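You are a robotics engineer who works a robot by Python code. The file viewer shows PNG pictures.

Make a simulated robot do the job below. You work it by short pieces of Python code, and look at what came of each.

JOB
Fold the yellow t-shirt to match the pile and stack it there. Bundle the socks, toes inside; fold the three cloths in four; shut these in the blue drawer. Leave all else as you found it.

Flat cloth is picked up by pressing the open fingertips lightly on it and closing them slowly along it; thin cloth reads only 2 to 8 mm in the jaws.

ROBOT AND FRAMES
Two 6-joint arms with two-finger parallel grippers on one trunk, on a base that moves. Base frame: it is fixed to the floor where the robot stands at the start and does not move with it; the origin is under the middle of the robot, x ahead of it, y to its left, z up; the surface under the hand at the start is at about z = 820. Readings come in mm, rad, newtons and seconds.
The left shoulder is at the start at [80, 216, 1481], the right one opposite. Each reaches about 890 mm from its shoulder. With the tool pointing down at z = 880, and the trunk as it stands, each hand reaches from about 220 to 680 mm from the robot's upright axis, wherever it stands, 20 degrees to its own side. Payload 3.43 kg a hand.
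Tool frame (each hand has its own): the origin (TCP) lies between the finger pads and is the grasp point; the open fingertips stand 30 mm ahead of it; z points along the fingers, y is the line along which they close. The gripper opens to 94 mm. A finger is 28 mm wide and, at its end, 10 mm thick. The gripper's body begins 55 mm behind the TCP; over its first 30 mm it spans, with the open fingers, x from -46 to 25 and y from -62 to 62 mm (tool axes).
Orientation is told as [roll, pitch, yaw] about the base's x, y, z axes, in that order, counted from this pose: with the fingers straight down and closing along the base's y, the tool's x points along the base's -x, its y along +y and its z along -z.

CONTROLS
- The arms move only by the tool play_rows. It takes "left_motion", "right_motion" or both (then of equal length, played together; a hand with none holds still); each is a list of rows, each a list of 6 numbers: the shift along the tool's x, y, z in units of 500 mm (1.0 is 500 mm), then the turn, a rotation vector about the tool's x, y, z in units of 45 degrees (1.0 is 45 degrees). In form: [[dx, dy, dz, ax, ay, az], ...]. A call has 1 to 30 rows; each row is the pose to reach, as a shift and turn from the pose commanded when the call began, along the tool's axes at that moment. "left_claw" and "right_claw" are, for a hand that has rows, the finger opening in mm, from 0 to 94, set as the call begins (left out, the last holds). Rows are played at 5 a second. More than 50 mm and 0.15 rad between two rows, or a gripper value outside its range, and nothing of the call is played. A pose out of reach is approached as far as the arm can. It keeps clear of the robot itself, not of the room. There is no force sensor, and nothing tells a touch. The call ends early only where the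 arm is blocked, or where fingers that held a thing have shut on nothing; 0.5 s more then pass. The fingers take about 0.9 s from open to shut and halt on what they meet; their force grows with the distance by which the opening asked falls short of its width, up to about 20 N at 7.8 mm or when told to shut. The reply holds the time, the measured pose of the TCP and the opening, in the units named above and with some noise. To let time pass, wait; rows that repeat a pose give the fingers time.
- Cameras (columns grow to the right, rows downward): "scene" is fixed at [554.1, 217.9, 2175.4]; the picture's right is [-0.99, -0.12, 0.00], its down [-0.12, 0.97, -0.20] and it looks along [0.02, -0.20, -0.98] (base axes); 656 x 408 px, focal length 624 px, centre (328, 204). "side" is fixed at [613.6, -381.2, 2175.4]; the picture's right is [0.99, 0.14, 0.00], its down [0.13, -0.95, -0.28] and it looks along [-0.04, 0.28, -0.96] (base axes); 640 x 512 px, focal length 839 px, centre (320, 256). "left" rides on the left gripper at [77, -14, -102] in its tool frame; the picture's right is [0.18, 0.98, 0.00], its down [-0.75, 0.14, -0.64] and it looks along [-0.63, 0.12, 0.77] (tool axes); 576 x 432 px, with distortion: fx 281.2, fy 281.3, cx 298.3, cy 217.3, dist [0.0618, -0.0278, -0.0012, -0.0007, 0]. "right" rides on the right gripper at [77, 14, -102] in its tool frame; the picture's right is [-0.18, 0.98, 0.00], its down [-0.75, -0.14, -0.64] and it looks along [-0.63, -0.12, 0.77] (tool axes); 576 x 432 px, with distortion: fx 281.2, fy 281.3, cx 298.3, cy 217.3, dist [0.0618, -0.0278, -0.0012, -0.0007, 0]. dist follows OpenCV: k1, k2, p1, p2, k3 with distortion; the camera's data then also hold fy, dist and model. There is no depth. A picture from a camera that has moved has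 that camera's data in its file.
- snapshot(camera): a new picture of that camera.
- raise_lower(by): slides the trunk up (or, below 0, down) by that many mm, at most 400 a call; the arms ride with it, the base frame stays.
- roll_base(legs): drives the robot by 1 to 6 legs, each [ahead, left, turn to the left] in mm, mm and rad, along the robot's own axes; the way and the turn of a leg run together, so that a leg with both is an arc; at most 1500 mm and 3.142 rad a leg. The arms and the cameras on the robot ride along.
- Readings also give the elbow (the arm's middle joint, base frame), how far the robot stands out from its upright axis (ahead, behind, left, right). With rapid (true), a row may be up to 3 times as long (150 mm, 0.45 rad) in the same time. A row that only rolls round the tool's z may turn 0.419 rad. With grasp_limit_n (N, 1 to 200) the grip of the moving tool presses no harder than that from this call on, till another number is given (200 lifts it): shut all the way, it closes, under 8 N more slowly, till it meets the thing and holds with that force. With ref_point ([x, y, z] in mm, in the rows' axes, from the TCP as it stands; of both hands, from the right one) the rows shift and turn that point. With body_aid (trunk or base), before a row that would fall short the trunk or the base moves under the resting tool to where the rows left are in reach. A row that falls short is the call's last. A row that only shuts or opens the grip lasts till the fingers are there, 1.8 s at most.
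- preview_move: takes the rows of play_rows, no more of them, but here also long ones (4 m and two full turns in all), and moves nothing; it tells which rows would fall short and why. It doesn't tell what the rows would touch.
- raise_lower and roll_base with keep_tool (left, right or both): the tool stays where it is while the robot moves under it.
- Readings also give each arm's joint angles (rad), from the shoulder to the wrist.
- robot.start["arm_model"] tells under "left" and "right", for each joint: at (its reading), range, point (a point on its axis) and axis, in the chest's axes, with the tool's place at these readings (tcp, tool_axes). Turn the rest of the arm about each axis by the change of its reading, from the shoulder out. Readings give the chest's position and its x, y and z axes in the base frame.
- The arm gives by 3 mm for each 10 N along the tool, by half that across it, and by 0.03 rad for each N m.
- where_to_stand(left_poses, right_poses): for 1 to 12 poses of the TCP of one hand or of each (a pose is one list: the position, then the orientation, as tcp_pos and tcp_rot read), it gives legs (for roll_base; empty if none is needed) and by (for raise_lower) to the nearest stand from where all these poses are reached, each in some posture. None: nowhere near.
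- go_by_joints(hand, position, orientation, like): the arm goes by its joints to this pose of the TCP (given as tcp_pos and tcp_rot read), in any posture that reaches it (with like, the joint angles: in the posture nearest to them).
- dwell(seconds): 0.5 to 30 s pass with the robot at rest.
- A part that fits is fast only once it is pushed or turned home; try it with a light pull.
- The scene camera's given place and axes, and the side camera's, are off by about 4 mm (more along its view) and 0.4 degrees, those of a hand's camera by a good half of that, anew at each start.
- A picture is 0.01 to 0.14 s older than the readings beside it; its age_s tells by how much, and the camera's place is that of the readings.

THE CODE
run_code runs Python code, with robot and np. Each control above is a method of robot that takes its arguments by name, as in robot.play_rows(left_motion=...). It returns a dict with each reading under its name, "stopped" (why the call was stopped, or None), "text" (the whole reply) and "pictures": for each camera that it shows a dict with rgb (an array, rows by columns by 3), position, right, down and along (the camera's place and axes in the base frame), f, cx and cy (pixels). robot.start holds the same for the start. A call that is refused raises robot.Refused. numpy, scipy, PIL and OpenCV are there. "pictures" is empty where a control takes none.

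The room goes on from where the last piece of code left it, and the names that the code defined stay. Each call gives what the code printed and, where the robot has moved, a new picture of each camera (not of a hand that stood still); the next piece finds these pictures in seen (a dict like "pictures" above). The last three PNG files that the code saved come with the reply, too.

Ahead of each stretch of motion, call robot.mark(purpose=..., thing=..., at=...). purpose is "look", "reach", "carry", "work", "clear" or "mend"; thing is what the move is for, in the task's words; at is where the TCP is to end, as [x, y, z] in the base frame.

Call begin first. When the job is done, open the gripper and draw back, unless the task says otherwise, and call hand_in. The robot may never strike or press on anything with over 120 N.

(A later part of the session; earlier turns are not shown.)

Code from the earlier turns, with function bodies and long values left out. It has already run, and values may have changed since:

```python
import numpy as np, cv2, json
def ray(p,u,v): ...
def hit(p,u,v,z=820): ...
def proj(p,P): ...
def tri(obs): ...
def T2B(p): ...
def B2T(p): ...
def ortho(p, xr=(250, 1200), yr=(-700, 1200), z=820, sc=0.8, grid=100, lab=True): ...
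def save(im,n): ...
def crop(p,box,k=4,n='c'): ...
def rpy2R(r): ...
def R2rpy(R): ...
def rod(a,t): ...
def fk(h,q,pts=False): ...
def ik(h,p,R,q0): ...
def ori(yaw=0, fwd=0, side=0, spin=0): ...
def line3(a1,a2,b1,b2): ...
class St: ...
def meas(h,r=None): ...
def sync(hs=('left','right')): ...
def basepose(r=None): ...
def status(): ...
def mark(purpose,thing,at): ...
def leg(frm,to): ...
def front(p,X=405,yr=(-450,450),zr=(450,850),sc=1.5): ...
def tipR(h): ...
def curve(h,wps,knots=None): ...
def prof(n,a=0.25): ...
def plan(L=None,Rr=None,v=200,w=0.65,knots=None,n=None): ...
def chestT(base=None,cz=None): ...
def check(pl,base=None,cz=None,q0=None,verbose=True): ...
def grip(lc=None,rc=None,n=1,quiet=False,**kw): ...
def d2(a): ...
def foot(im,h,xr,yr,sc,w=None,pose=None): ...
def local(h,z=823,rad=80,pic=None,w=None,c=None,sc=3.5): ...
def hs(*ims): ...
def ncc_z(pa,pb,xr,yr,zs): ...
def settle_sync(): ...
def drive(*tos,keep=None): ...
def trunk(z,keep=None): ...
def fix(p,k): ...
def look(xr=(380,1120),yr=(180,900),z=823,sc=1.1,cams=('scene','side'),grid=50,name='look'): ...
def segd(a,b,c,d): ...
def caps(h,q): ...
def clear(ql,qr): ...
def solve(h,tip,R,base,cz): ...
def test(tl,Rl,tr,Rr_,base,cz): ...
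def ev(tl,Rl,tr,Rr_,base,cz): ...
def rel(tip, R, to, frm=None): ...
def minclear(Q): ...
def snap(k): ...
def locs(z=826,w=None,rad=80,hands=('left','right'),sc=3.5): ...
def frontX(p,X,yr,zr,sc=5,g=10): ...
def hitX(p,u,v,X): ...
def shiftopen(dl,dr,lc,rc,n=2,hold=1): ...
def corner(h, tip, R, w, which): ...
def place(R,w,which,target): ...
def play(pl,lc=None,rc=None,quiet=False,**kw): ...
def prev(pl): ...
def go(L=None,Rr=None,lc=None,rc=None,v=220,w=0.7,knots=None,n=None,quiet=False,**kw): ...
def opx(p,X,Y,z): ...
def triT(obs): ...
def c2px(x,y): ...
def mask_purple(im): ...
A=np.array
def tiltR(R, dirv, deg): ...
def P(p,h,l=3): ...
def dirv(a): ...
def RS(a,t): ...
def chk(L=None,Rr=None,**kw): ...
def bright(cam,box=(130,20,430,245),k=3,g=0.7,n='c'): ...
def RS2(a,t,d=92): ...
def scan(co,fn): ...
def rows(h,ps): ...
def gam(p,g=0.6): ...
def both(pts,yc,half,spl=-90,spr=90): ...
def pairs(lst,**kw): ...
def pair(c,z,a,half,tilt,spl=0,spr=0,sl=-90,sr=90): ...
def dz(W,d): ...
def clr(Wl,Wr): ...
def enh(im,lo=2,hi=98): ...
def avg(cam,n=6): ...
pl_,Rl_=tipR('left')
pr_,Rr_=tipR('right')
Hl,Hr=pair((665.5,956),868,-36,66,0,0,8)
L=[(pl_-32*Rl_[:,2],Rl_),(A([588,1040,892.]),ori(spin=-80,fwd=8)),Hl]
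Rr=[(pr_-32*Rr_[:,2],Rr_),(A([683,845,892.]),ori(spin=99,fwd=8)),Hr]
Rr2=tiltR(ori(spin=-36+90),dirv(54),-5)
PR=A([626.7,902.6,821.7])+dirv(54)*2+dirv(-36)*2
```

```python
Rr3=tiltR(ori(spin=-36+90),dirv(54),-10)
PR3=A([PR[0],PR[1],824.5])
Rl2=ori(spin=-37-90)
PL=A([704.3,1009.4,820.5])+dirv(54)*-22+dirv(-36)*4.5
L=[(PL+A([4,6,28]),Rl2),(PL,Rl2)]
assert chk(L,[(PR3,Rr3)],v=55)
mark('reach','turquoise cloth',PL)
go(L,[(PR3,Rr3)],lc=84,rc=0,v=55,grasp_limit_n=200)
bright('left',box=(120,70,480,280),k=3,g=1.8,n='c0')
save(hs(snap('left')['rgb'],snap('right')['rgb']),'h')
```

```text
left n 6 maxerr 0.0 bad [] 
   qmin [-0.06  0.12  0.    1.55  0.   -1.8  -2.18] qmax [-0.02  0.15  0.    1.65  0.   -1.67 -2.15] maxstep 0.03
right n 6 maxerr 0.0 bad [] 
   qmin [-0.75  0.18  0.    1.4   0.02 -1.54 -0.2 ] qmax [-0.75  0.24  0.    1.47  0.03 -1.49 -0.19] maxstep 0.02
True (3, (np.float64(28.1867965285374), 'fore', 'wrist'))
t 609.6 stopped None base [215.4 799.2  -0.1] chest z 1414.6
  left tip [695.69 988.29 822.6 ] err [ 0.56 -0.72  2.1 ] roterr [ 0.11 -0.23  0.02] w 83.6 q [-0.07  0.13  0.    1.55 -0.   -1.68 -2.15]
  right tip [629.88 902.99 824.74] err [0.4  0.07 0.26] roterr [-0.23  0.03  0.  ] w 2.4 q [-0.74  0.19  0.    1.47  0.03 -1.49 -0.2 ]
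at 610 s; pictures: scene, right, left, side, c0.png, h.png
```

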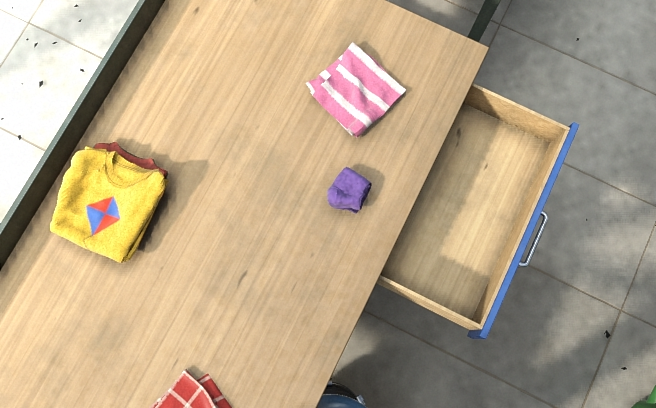

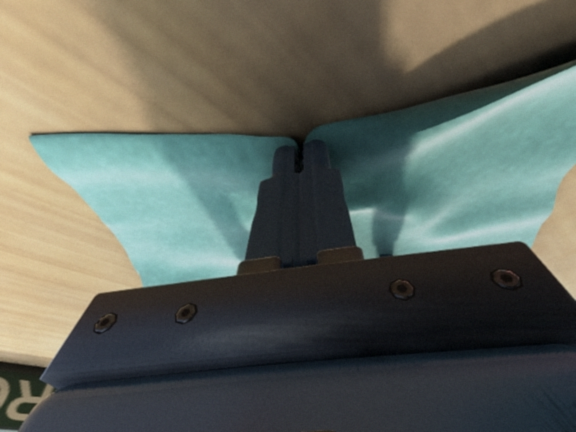

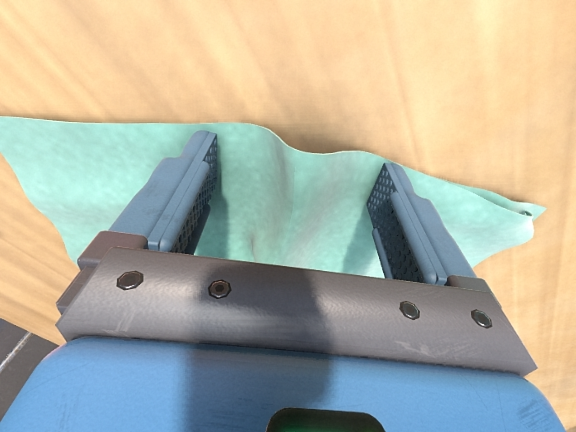

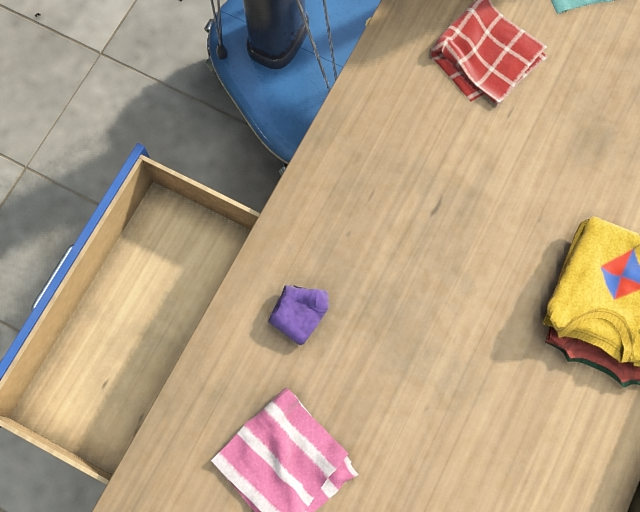

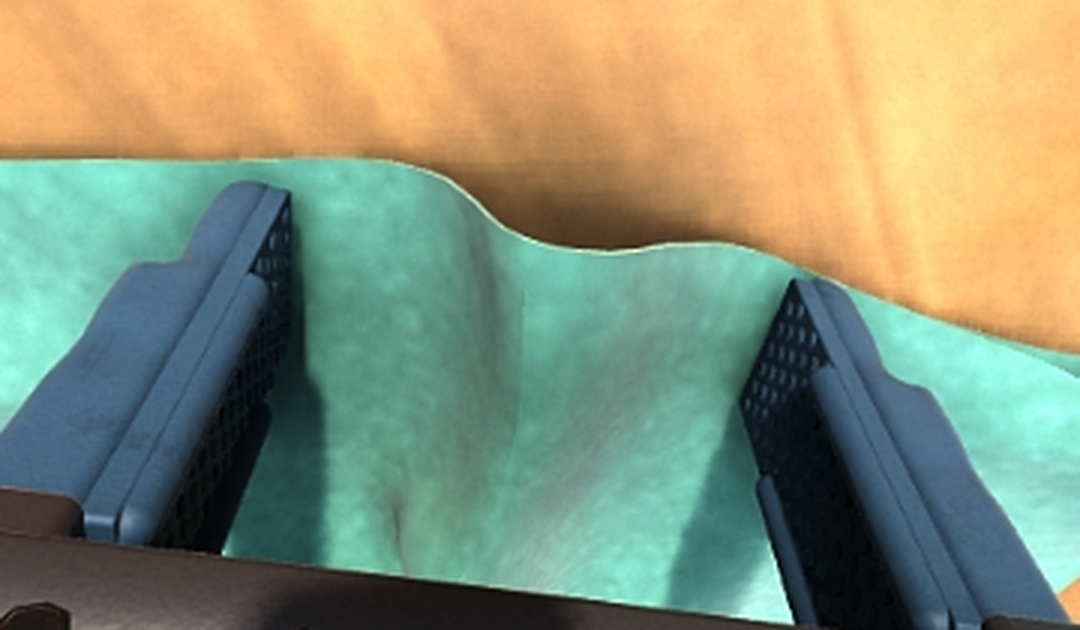

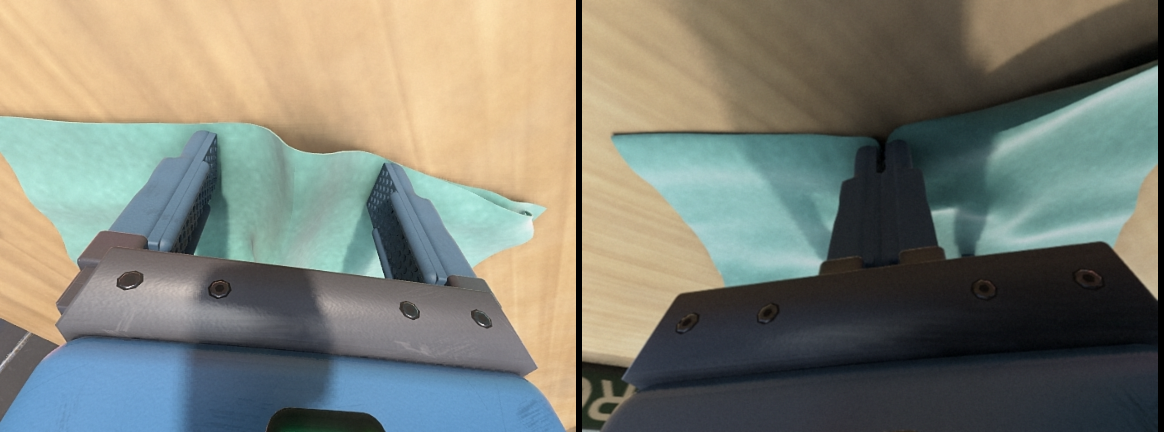

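```python
mark('work','turquoise cloth',PL)
grip(0,None,grasp_limit_n=7.6)
bright('left',box=(230,100,400,240),k=6,g=1.3)
save(hs(snap('left')['rgb'],snap('right')['rgb']),'h')
```

```text
t 615.5 stopped None base [215.4 799.2  -0.1] chest z 1414.5
  left tip [695.41 988.16 822.5 ] err [ 0.31 -0.92  2.  ] roterr [ 0.23 -0.17 -0.21] w 6.4 q [-0.07  0.13  0.    1.55 -0.   -1.68 -2.15]
  right tip [629.97 903.02 824.74] err [0.49 0.1  0.26] roterr [-0.23  0.03  0.  ] w 2.4 q [-0.74  0.19  0.    1.47  0.03 -1.49 -0.2 ]
at 615 s; pictures: scene, left, side, c.png, h.png
```

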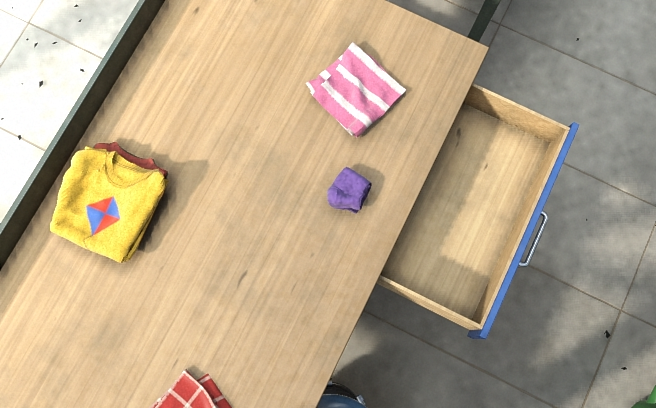

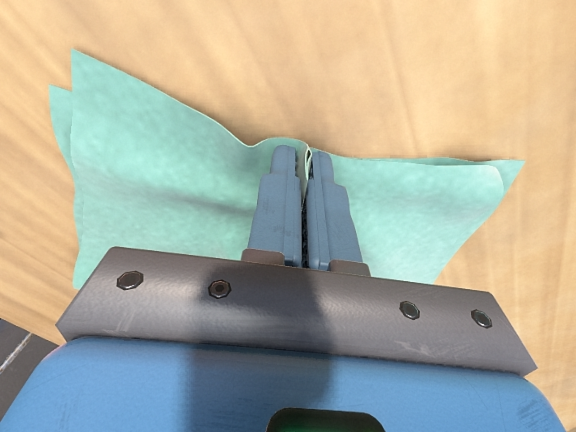

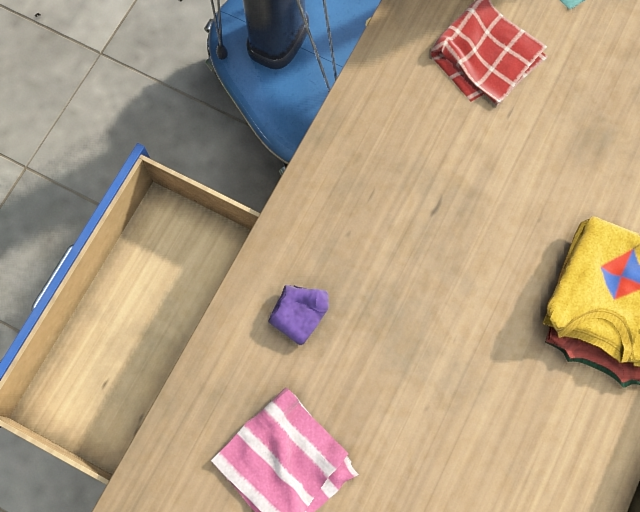

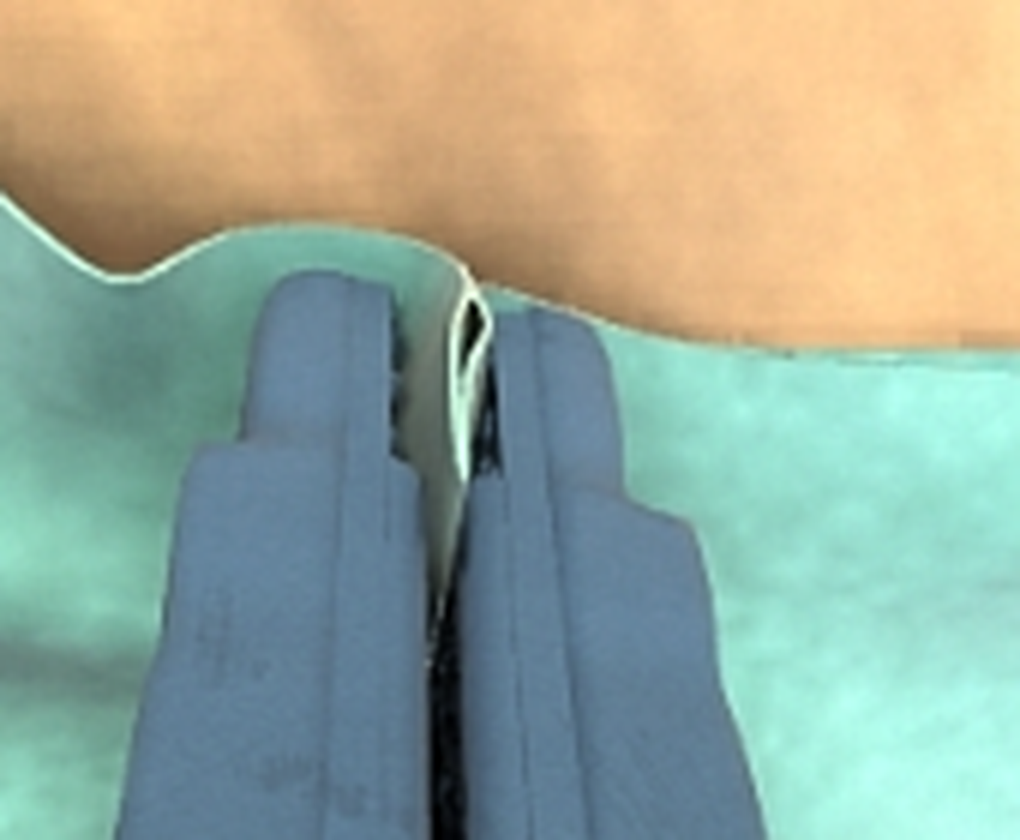

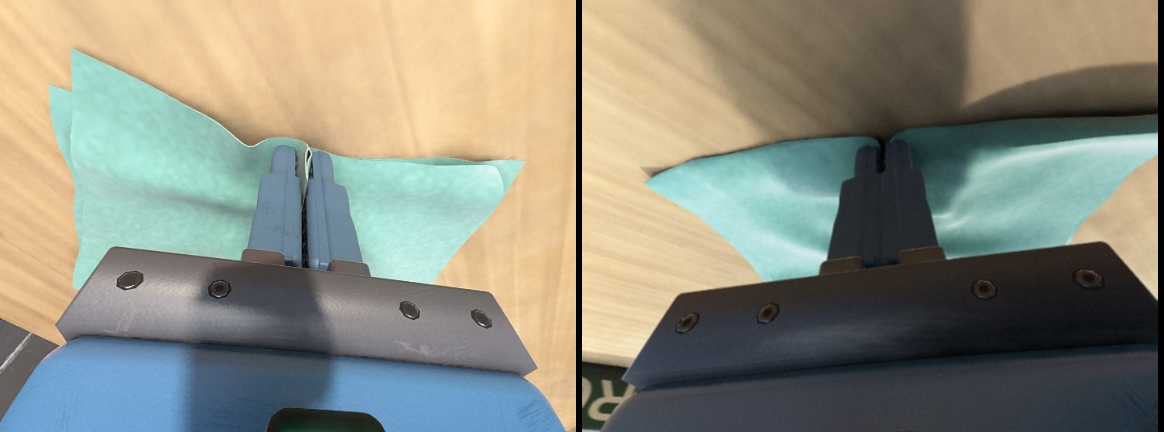

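```python
pL=snap('left'); tl,Rl0=tipR('left')
for nm,u,v in (('T1',72,48),('B1',49,85),('T2',502,172),('B2',525,160)):
    p=B2T(hit(pL,u,v,823)); d=p-tl; print(nm,np.round(p),'u',round(d@dirv(-37)),'e',round(d@dirv(53)),'r',round(np.linalg.norm(d[:2])))
q=avg('left',8); q['rgb']=np.clip((q['rgb']/255)**1.6*255,0,255).astype(np.uint8); crop(q,(280,130,330,220),12,'c')
```

```text
T1 [ 639. 1077.  823.] u -97 e 37 r 104
B1 [ 618. 1072.  823.] u -111 e 20 r 113
T2 [791. 938. 823.] u 107 e 17 r 109
B2 [801. 941. 823.] u 114 e 25 r 117
at 615 s; pictures: c.png
```

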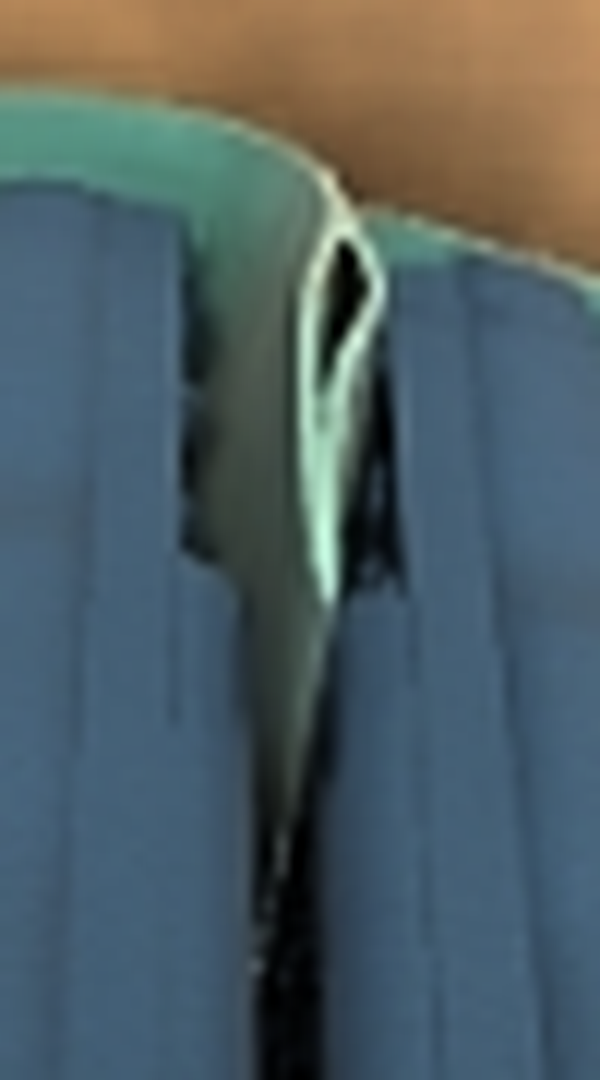

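```python
tl,Rl0=tipR('left'); tr,Rr0=tipR('right')
mark('work','turquoise cloth',tr+A([0,0,60]))
go([(tl+A([0,0,3]),Rl0),(tl+A([0,0,52]),Rl0)],[(tr+A([0,0,2]),Rr0),(tr+A([0,0,62]),Rr0)],lc=0,rc=0,v=55,grasp_limit_n=200)
bright('left',box=(200,60,420,240),k=5,g=1.2)
save(hs(snap('left')['rgb'],snap('right')['rgb']),'h')
```

```text
t 617.8 stopped None base [215.4 799.2  -0.1] chest z 1414.5
  left tip [695.61 988.9  872.3 ] err [ 0.58 -0.19 -0.2 ] roterr [ 0.25 -0.05 -0.09] w 6.4 q [-0.07  0.14  0.    1.7  -0.01 -1.83 -2.15]
  right tip [629.56 902.53 885.53] err [ 0.12 -0.35 -0.94] roterr [-0.32  0.09  0.  ] w 2.4 q [-0.74  0.2   0.    1.65  0.03 -1.68 -0.19]
at 618 s; pictures: scene, right, left, side, c.png, h.png
```

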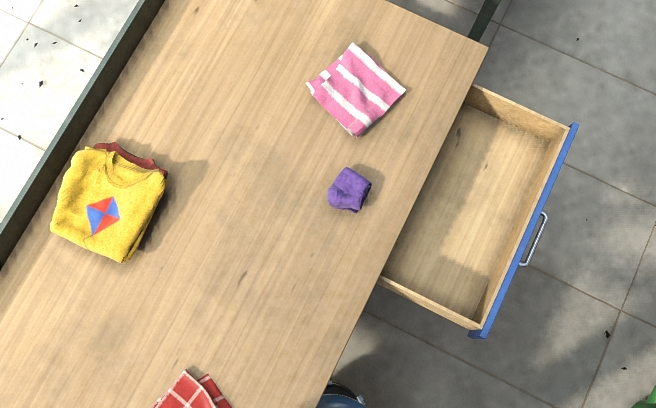

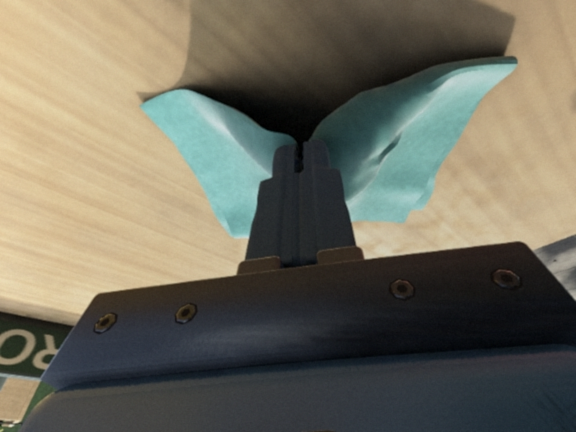

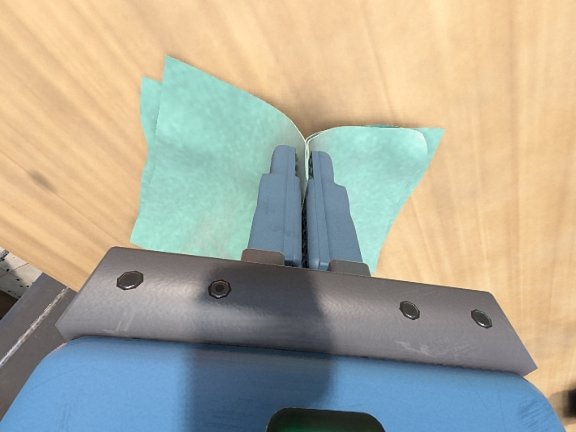

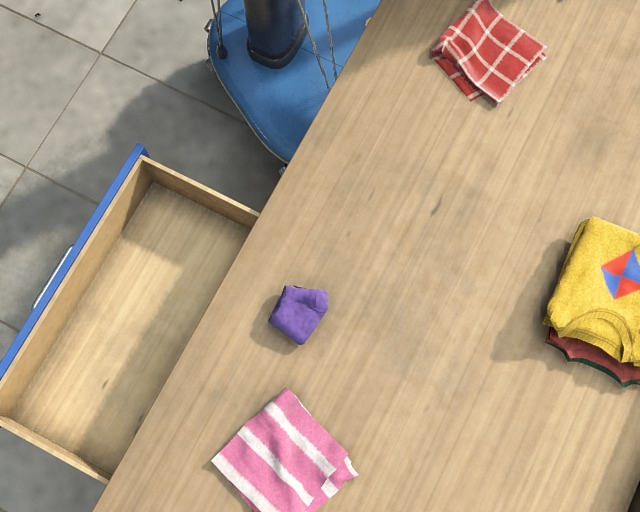

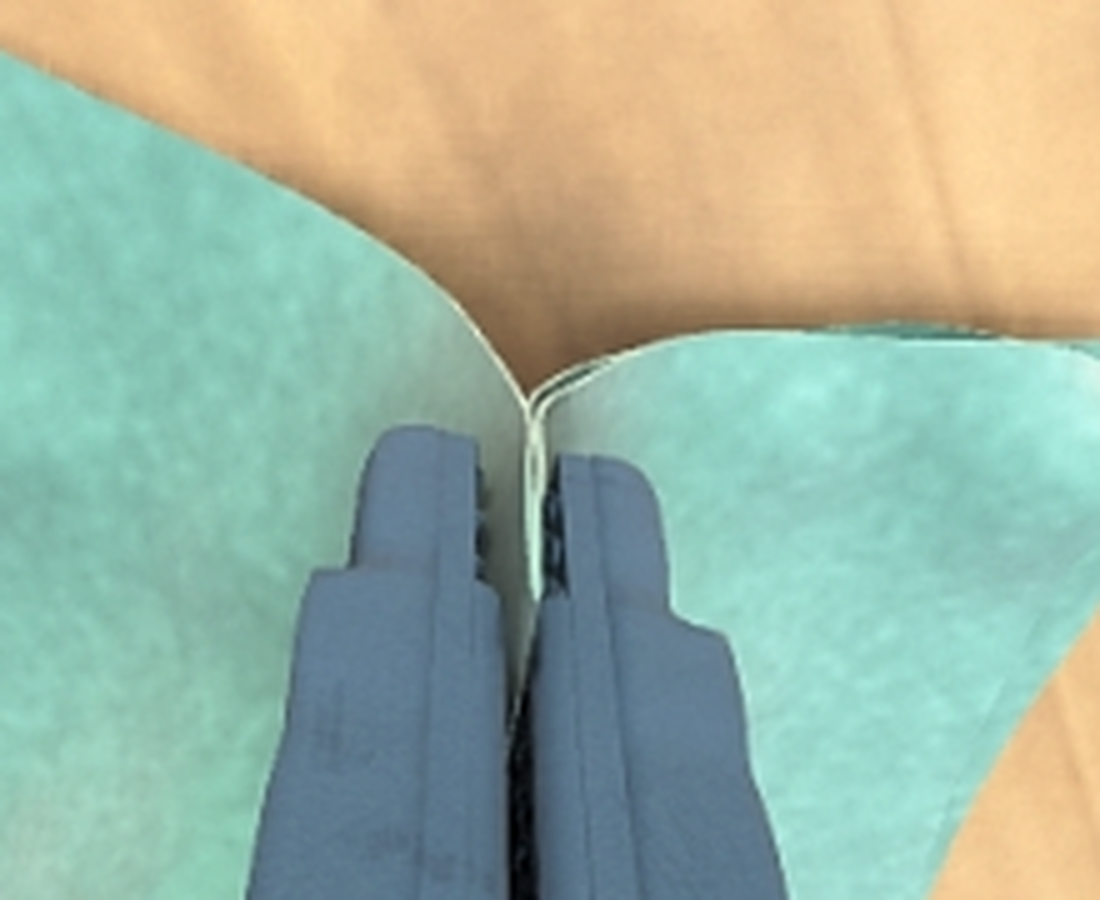

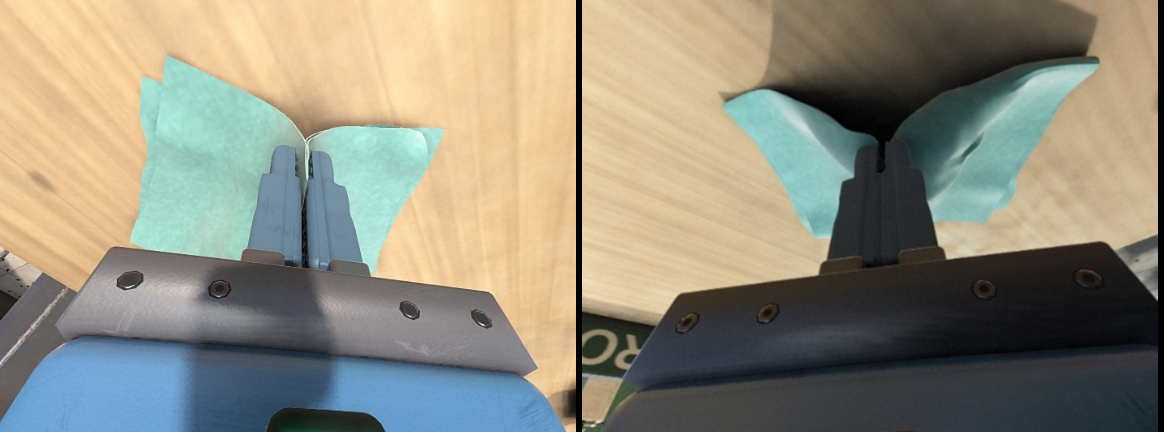

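```python
up=[((665,947),935,-33,54,6,0,11),((706,958),985,-16,54,15,1,12),((790,982),988,5,54,22,3,12)]
L,Rr=pairs(up); L=dz(L,-17)
assert chk(L,Rr,v=120)
mark('work','turquoise cloth',Rr[-1][0])
go(L,Rr,v=120)
bright('left',box=(150,0,400,260),k=3,g=0.8,n='c1'); bright('right',box=(230,0,480,260),k=3,g=0.8,n='c2')
```

```text
left n 12 maxerr 0.0 bad [] 
   qmin [-0.06  0.1   0.    1.74  0.01 -1.92 -2.14] qmax [ 0.06  0.2   0.    2.01  0.1  -1.69 -1.54] maxstep 0.08
right n 12 maxerr 0.0 bad [] 
   qmin [-0.78  0.2   0.    1.49 -0.1  -1.81 -1.1 ] qmax [-0.6   0.48  0.    1.82  0.02 -1.54 -0.2 ] maxstep 0.11
True (0, (np.float64(30.92918380157292), 'fore', 'hand'))
t 620.8 stopped None base [215.4 799.2  -0.1] chest z 1414.5
  left tip [ 785.96 1035.33  971.05] err [ 0.6  -0.56  0.02] roterr [ 0.21 -0.13 -0.05] w 6.4 q [ 0.06  0.2   0.    1.88  0.04 -1.69 -1.54]
  right tip [795.39 927.94 987.08] err [ 0.68 -0.24 -0.91] roterr [-0.01  0.04 -0.15] w 2.4 q [-0.6   0.49  0.    1.48  0.   -1.53 -1.1 ]
at 622 s; pictures: scene, right, left, side, c1.png, c2.png
```

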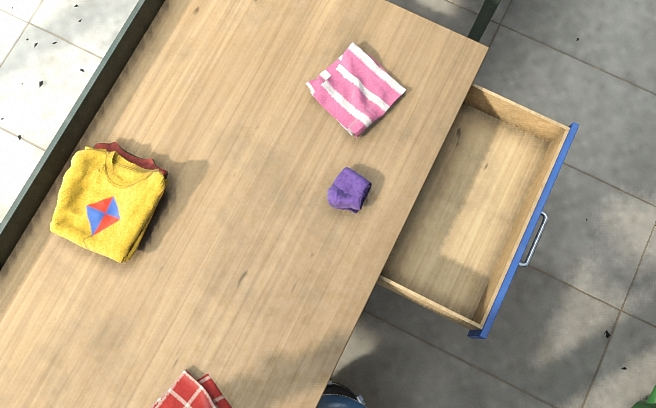

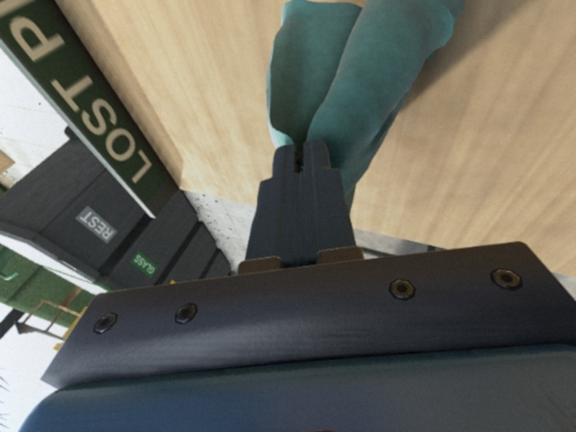

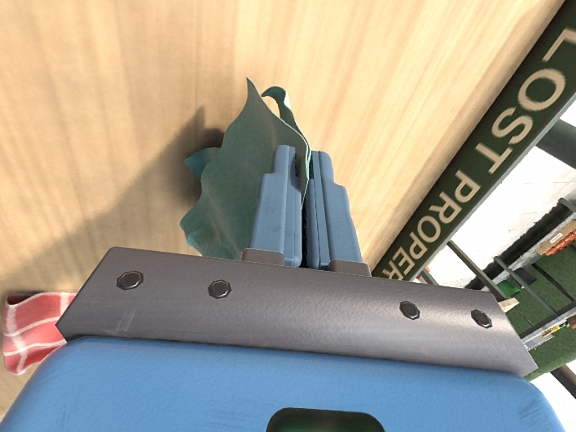

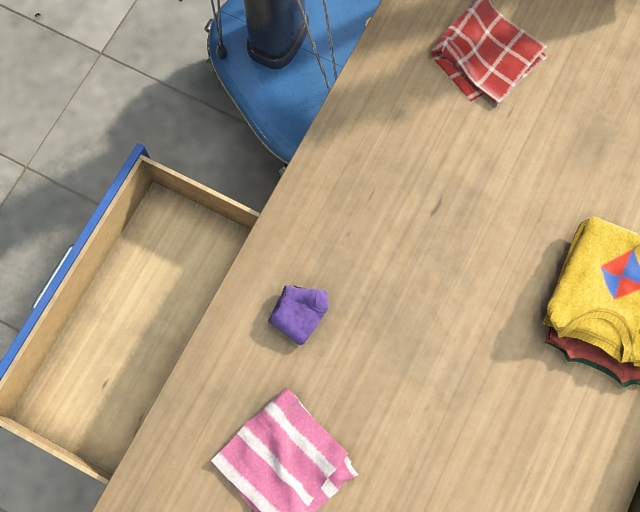

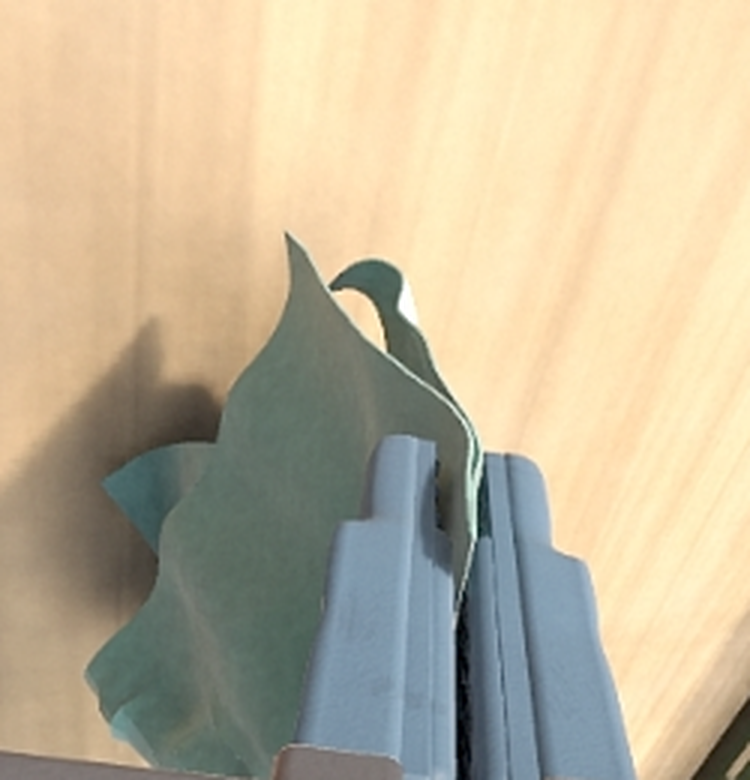

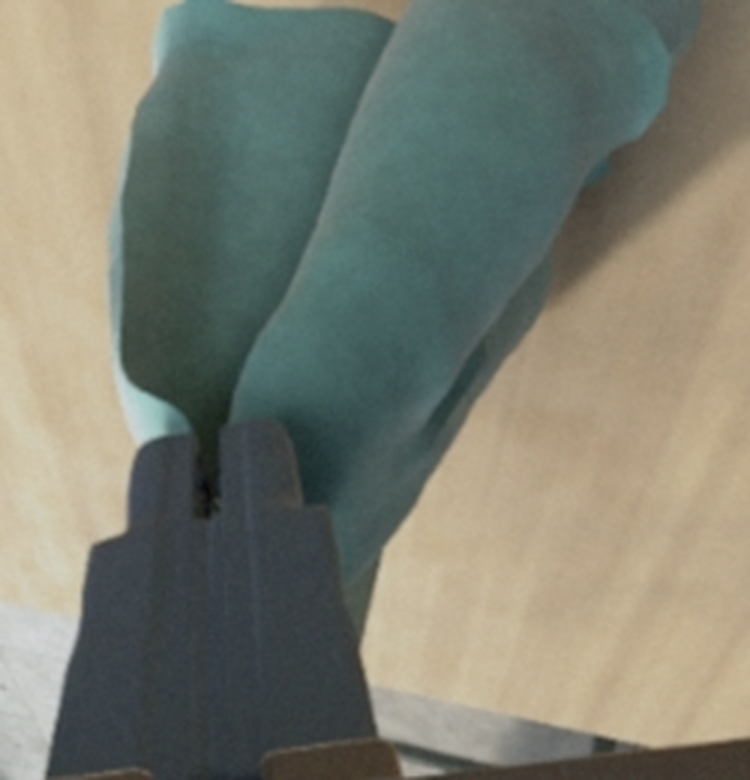

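```python
pth=[((805,915),1035,12,54,26,3,12),((815,860),1036,20,54,26,3,12),((782,935),965,20,54,16,3,12),((735,1012),915,20,54,8,3,13),((692,1082),885,20,54,4,3,14)]
L,Rr=pairs(pth); L=dz(L,-15)
assert chk(L,Rr,v=150) and prev(plan(L,Rr,v=150))
mark('mend','turquoise cloth (inner layer slid out)',Rr[-1][0])
go(L,Rr,v=150)
save(hs(snap('left')['rgb'],snap('right')['rgb']),'h')
crop(snap('side'),(540,0,640,60),8,'c3')
```

```text
left n 24 maxerr 0.0 bad [] 
   qmin [-0.3   0.07  0.    1.76 -0.22 -1.8  -1.54] qmax [ 0.33  0.3   0.    1.97  0.05 -1.7  -1.03] maxstep 0.11
right n 24 maxerr 0.0 bad [] 
   qmin [-0.75  0.45  0.    0.88  0.   -1.69 -1.58] qmax [-0.31  0.68  0.    1.68  0.23 -1.4  -1.11] maxstep 0.10
True (10, (np.float64(42.00873755878311), 'body', 'body'))
t 626.7 stopped None base [215.4 799.2  -0.1] chest z 1414.5
  left tip [ 673.98 1132.17  870.11] err [ 0.47 -0.6   0.11] roterr [ 0.07  0.02 -0.22] w 6.4 q [ 0.33  0.08  0.    1.76  0.05 -1.77 -1.54]
  right tip [ 710.95 1031.28  883.98] err [ 0.5  -0.04 -1.04] roterr [ 0.12  0.04 -0.08] w 2.4 q [-0.74  0.68  0.    0.87  0.2  -1.39 -1.2 ]
at 627 s; pictures: scene, right, left, side, h.png, c3.png
```

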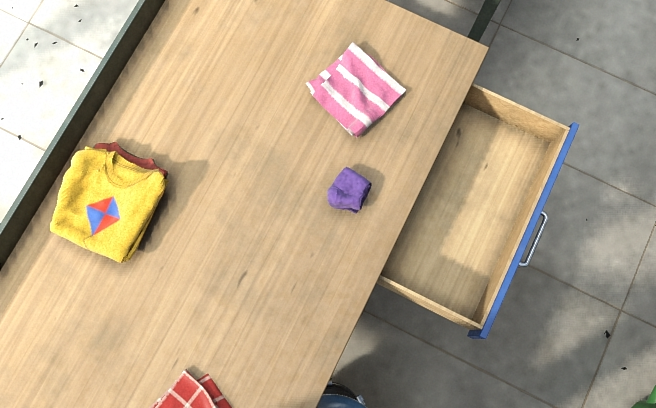

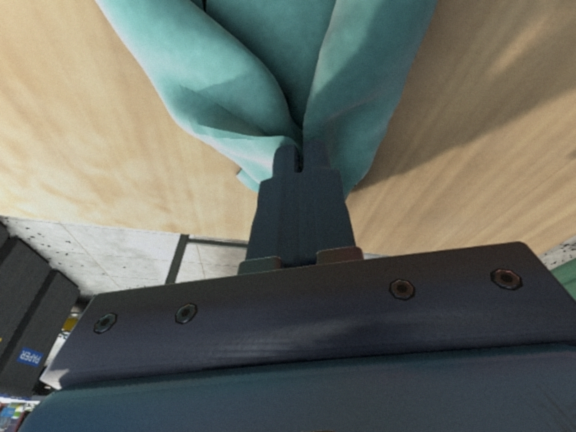

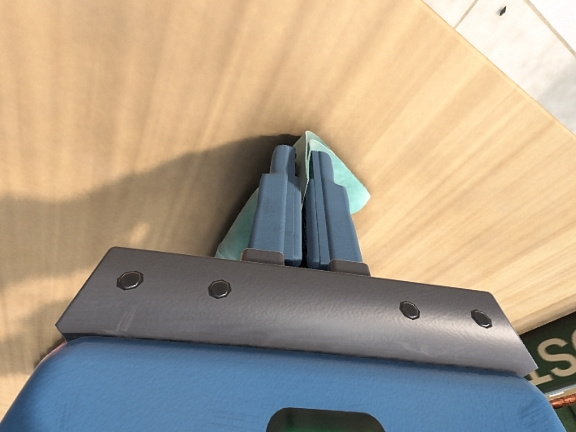

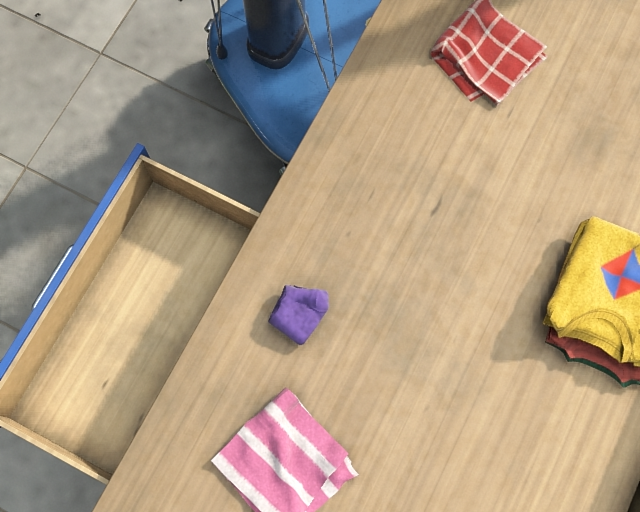

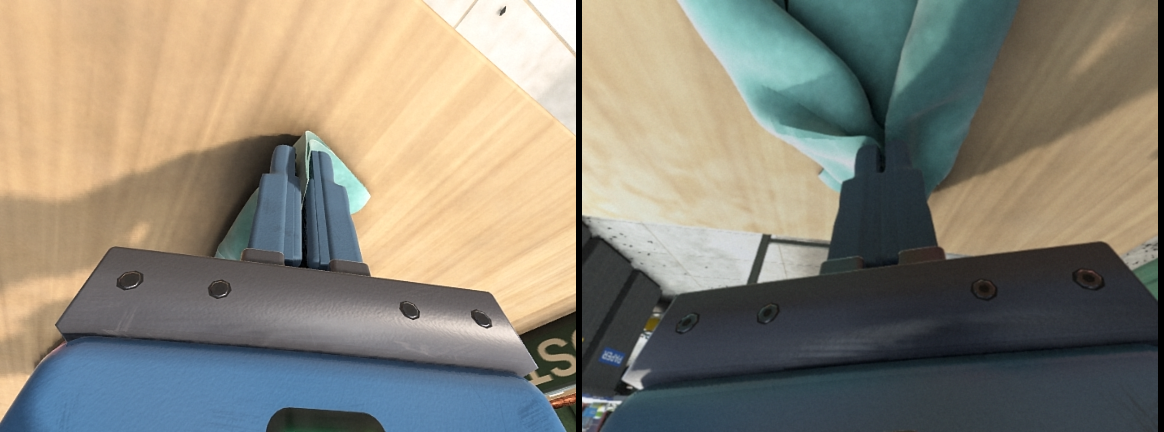

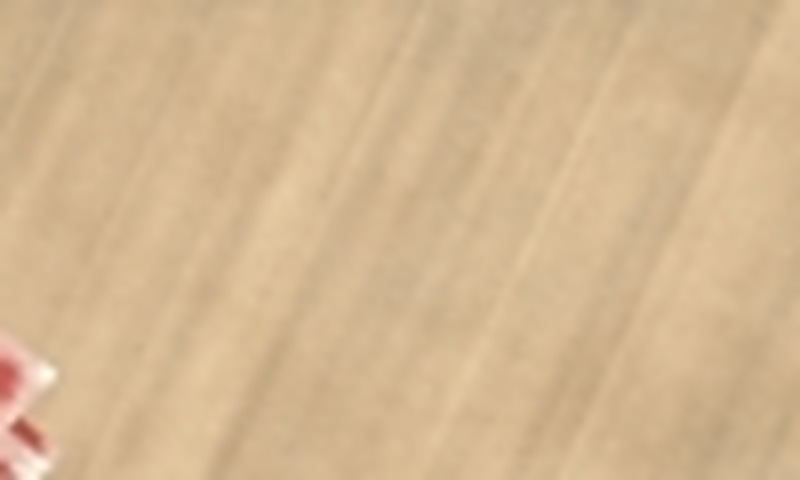

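```python
tr,Rr0=tipR('right')
RH2=tiltR(ori(spin=110),dirv(110),-8)
Wr=[(tr-34*Rr0[:,2],Rr0),(A([735,955,925.]),tiltR(ori(spin=110),dirv(110),-11)),(A([760,885,895.]),RH2)]
assert chk(None,Wr,v=150)
mark('mend','turquoise cloth (take its rear edge)',Wr[-1][0])
grip(None,26,quiet=True)
go(None,Wr,rc=60,v=150)
pR=avg('right')
save(ortho(pR,(600,920),(760,1100),824,3,20),'o'); crop(pR,(80,0,520,280),3,'c')
```

```text
left n 9 maxerr 0.0 bad [] 
   qmin [ 0.33  0.07  0.    1.76  0.05 -1.77 -1.54] qmax [ 0.33  0.07  0.    1.76  0.05 -1.77 -1.54] maxstep 0.00
right n 9 maxerr 0.0 bad [] 
   qmin [-0.75  0.58  0.    0.93  0.14 -1.69 -1.39] qmax [-0.52  0.67  0.    1.13  0.2  -1.44 -1.19] maxstep 0.10
True (0, (np.float64(48.15448436585274), 'hand', 'body'))
t 629.8 stopped None base [215.4 799.2  -0.1] chest z 1414.5
  left tip [ 674.03 1132.04  870.31] err [ 0.53 -0.79  0.31] roterr [ 0.18  0.06 -0.22] w 6.4 q [ 0.33  0.08  0.    1.76  0.05 -1.77 -1.54]
  right tip [759.72 884.8  894.11] err [-0.17 -0.27 -0.91] roterr [ 0.12  0.23 -0.09] w 60.4 q [-0.51  0.58  0.    1.09  0.14 -1.65 -1.39]
at 630 s; pictures: scene, right, side, o.png, c.png
```

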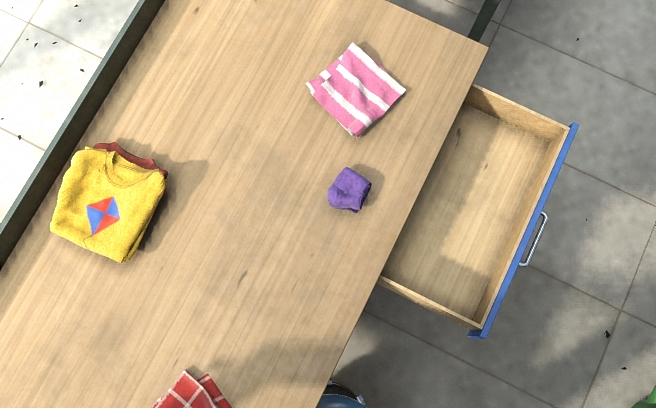

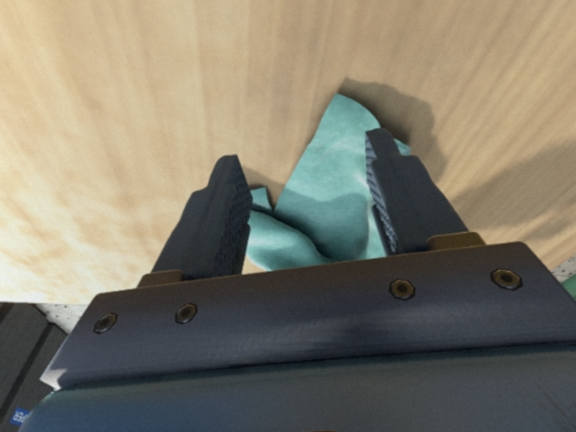

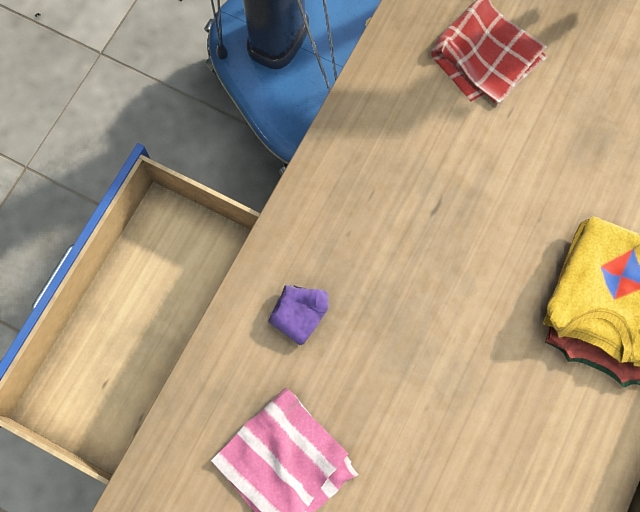

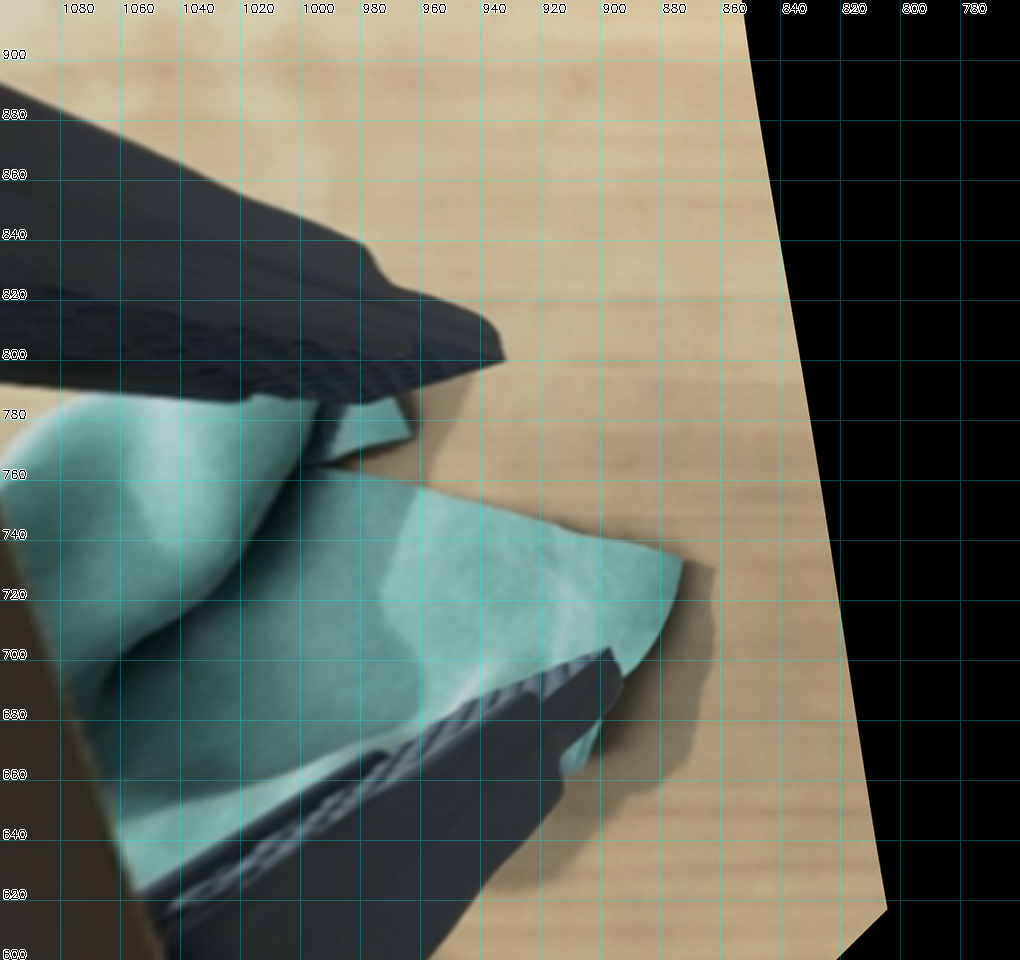

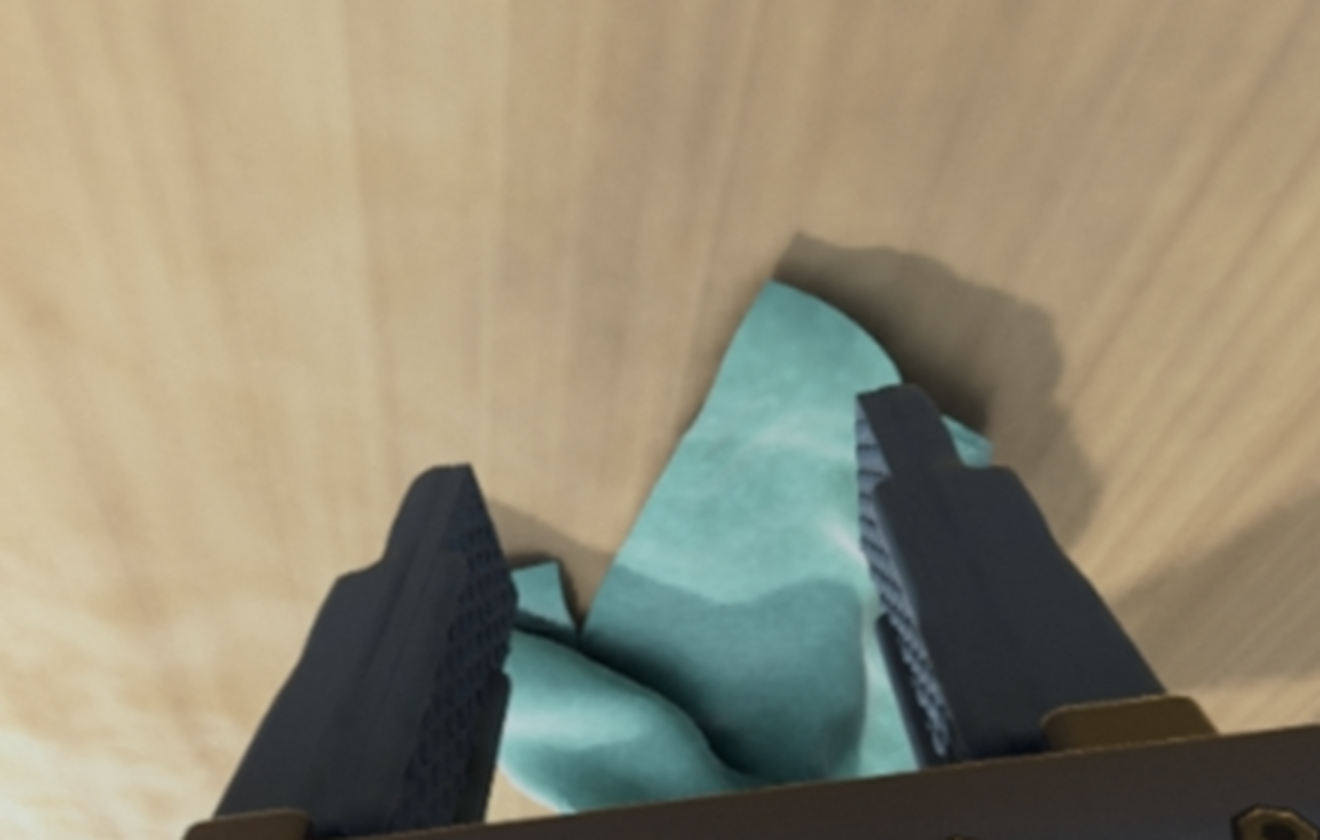

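```python
RC=ori(spin=120)
PC=A([719,900,0.])
Wr=[(PC+A([0,0,864]),RC)]
assert chk(None,Wr,v=110)
mark('mend','turquoise cloth (take its corner)',Wr[-1][0])
go(None,Wr,rc=42,v=110)
pR=avg('right')
save(local('right',z=826,pic=pR,rad=90,sc=4.5),'o'); crop(pR,(80,0,520,280),3,'c')
```

```text
left n 4 maxerr 0.0 bad [] 
   qmin [ 0.33  0.07  0.    1.76  0.05 -1.77 -1.54] qmax [ 0.33  0.07  0.    1.76  0.05 -1.77 -1.54] maxstep 0.00
right n 4 maxerr 0.0 bad [] 
   qmin [-0.64  0.51  0.    1.11  0.   -1.65 -1.45] qmax [-0.54  0.56  0.    1.12  0.11 -1.63 -1.4 ] maxstep 0.04
True (3, (np.float64(139.96789839034327), 'body', 'body'))
t 630.9 stopped None base [215.4 799.2  -0.1] chest z 1414.6
  left tip [ 674.03 1132.04  870.31] err [ 0.53 -0.79  0.31] roterr [ 0.18  0.06 -0.22] w 6.4 q [ 0.33  0.08  0.    1.76  0.05 -1.77 -1.54]
  right tip [718.92 899.6  863.8 ] err [-0.05 -0.32 -0.2 ] roterr [-0.16  0.04 -0.09] w 42.4 q [-0.64  0.52  0.    1.11 -0.   -1.63 -1.45]
at 631 s; pictures: scene, right, side, o.png, c.png
```

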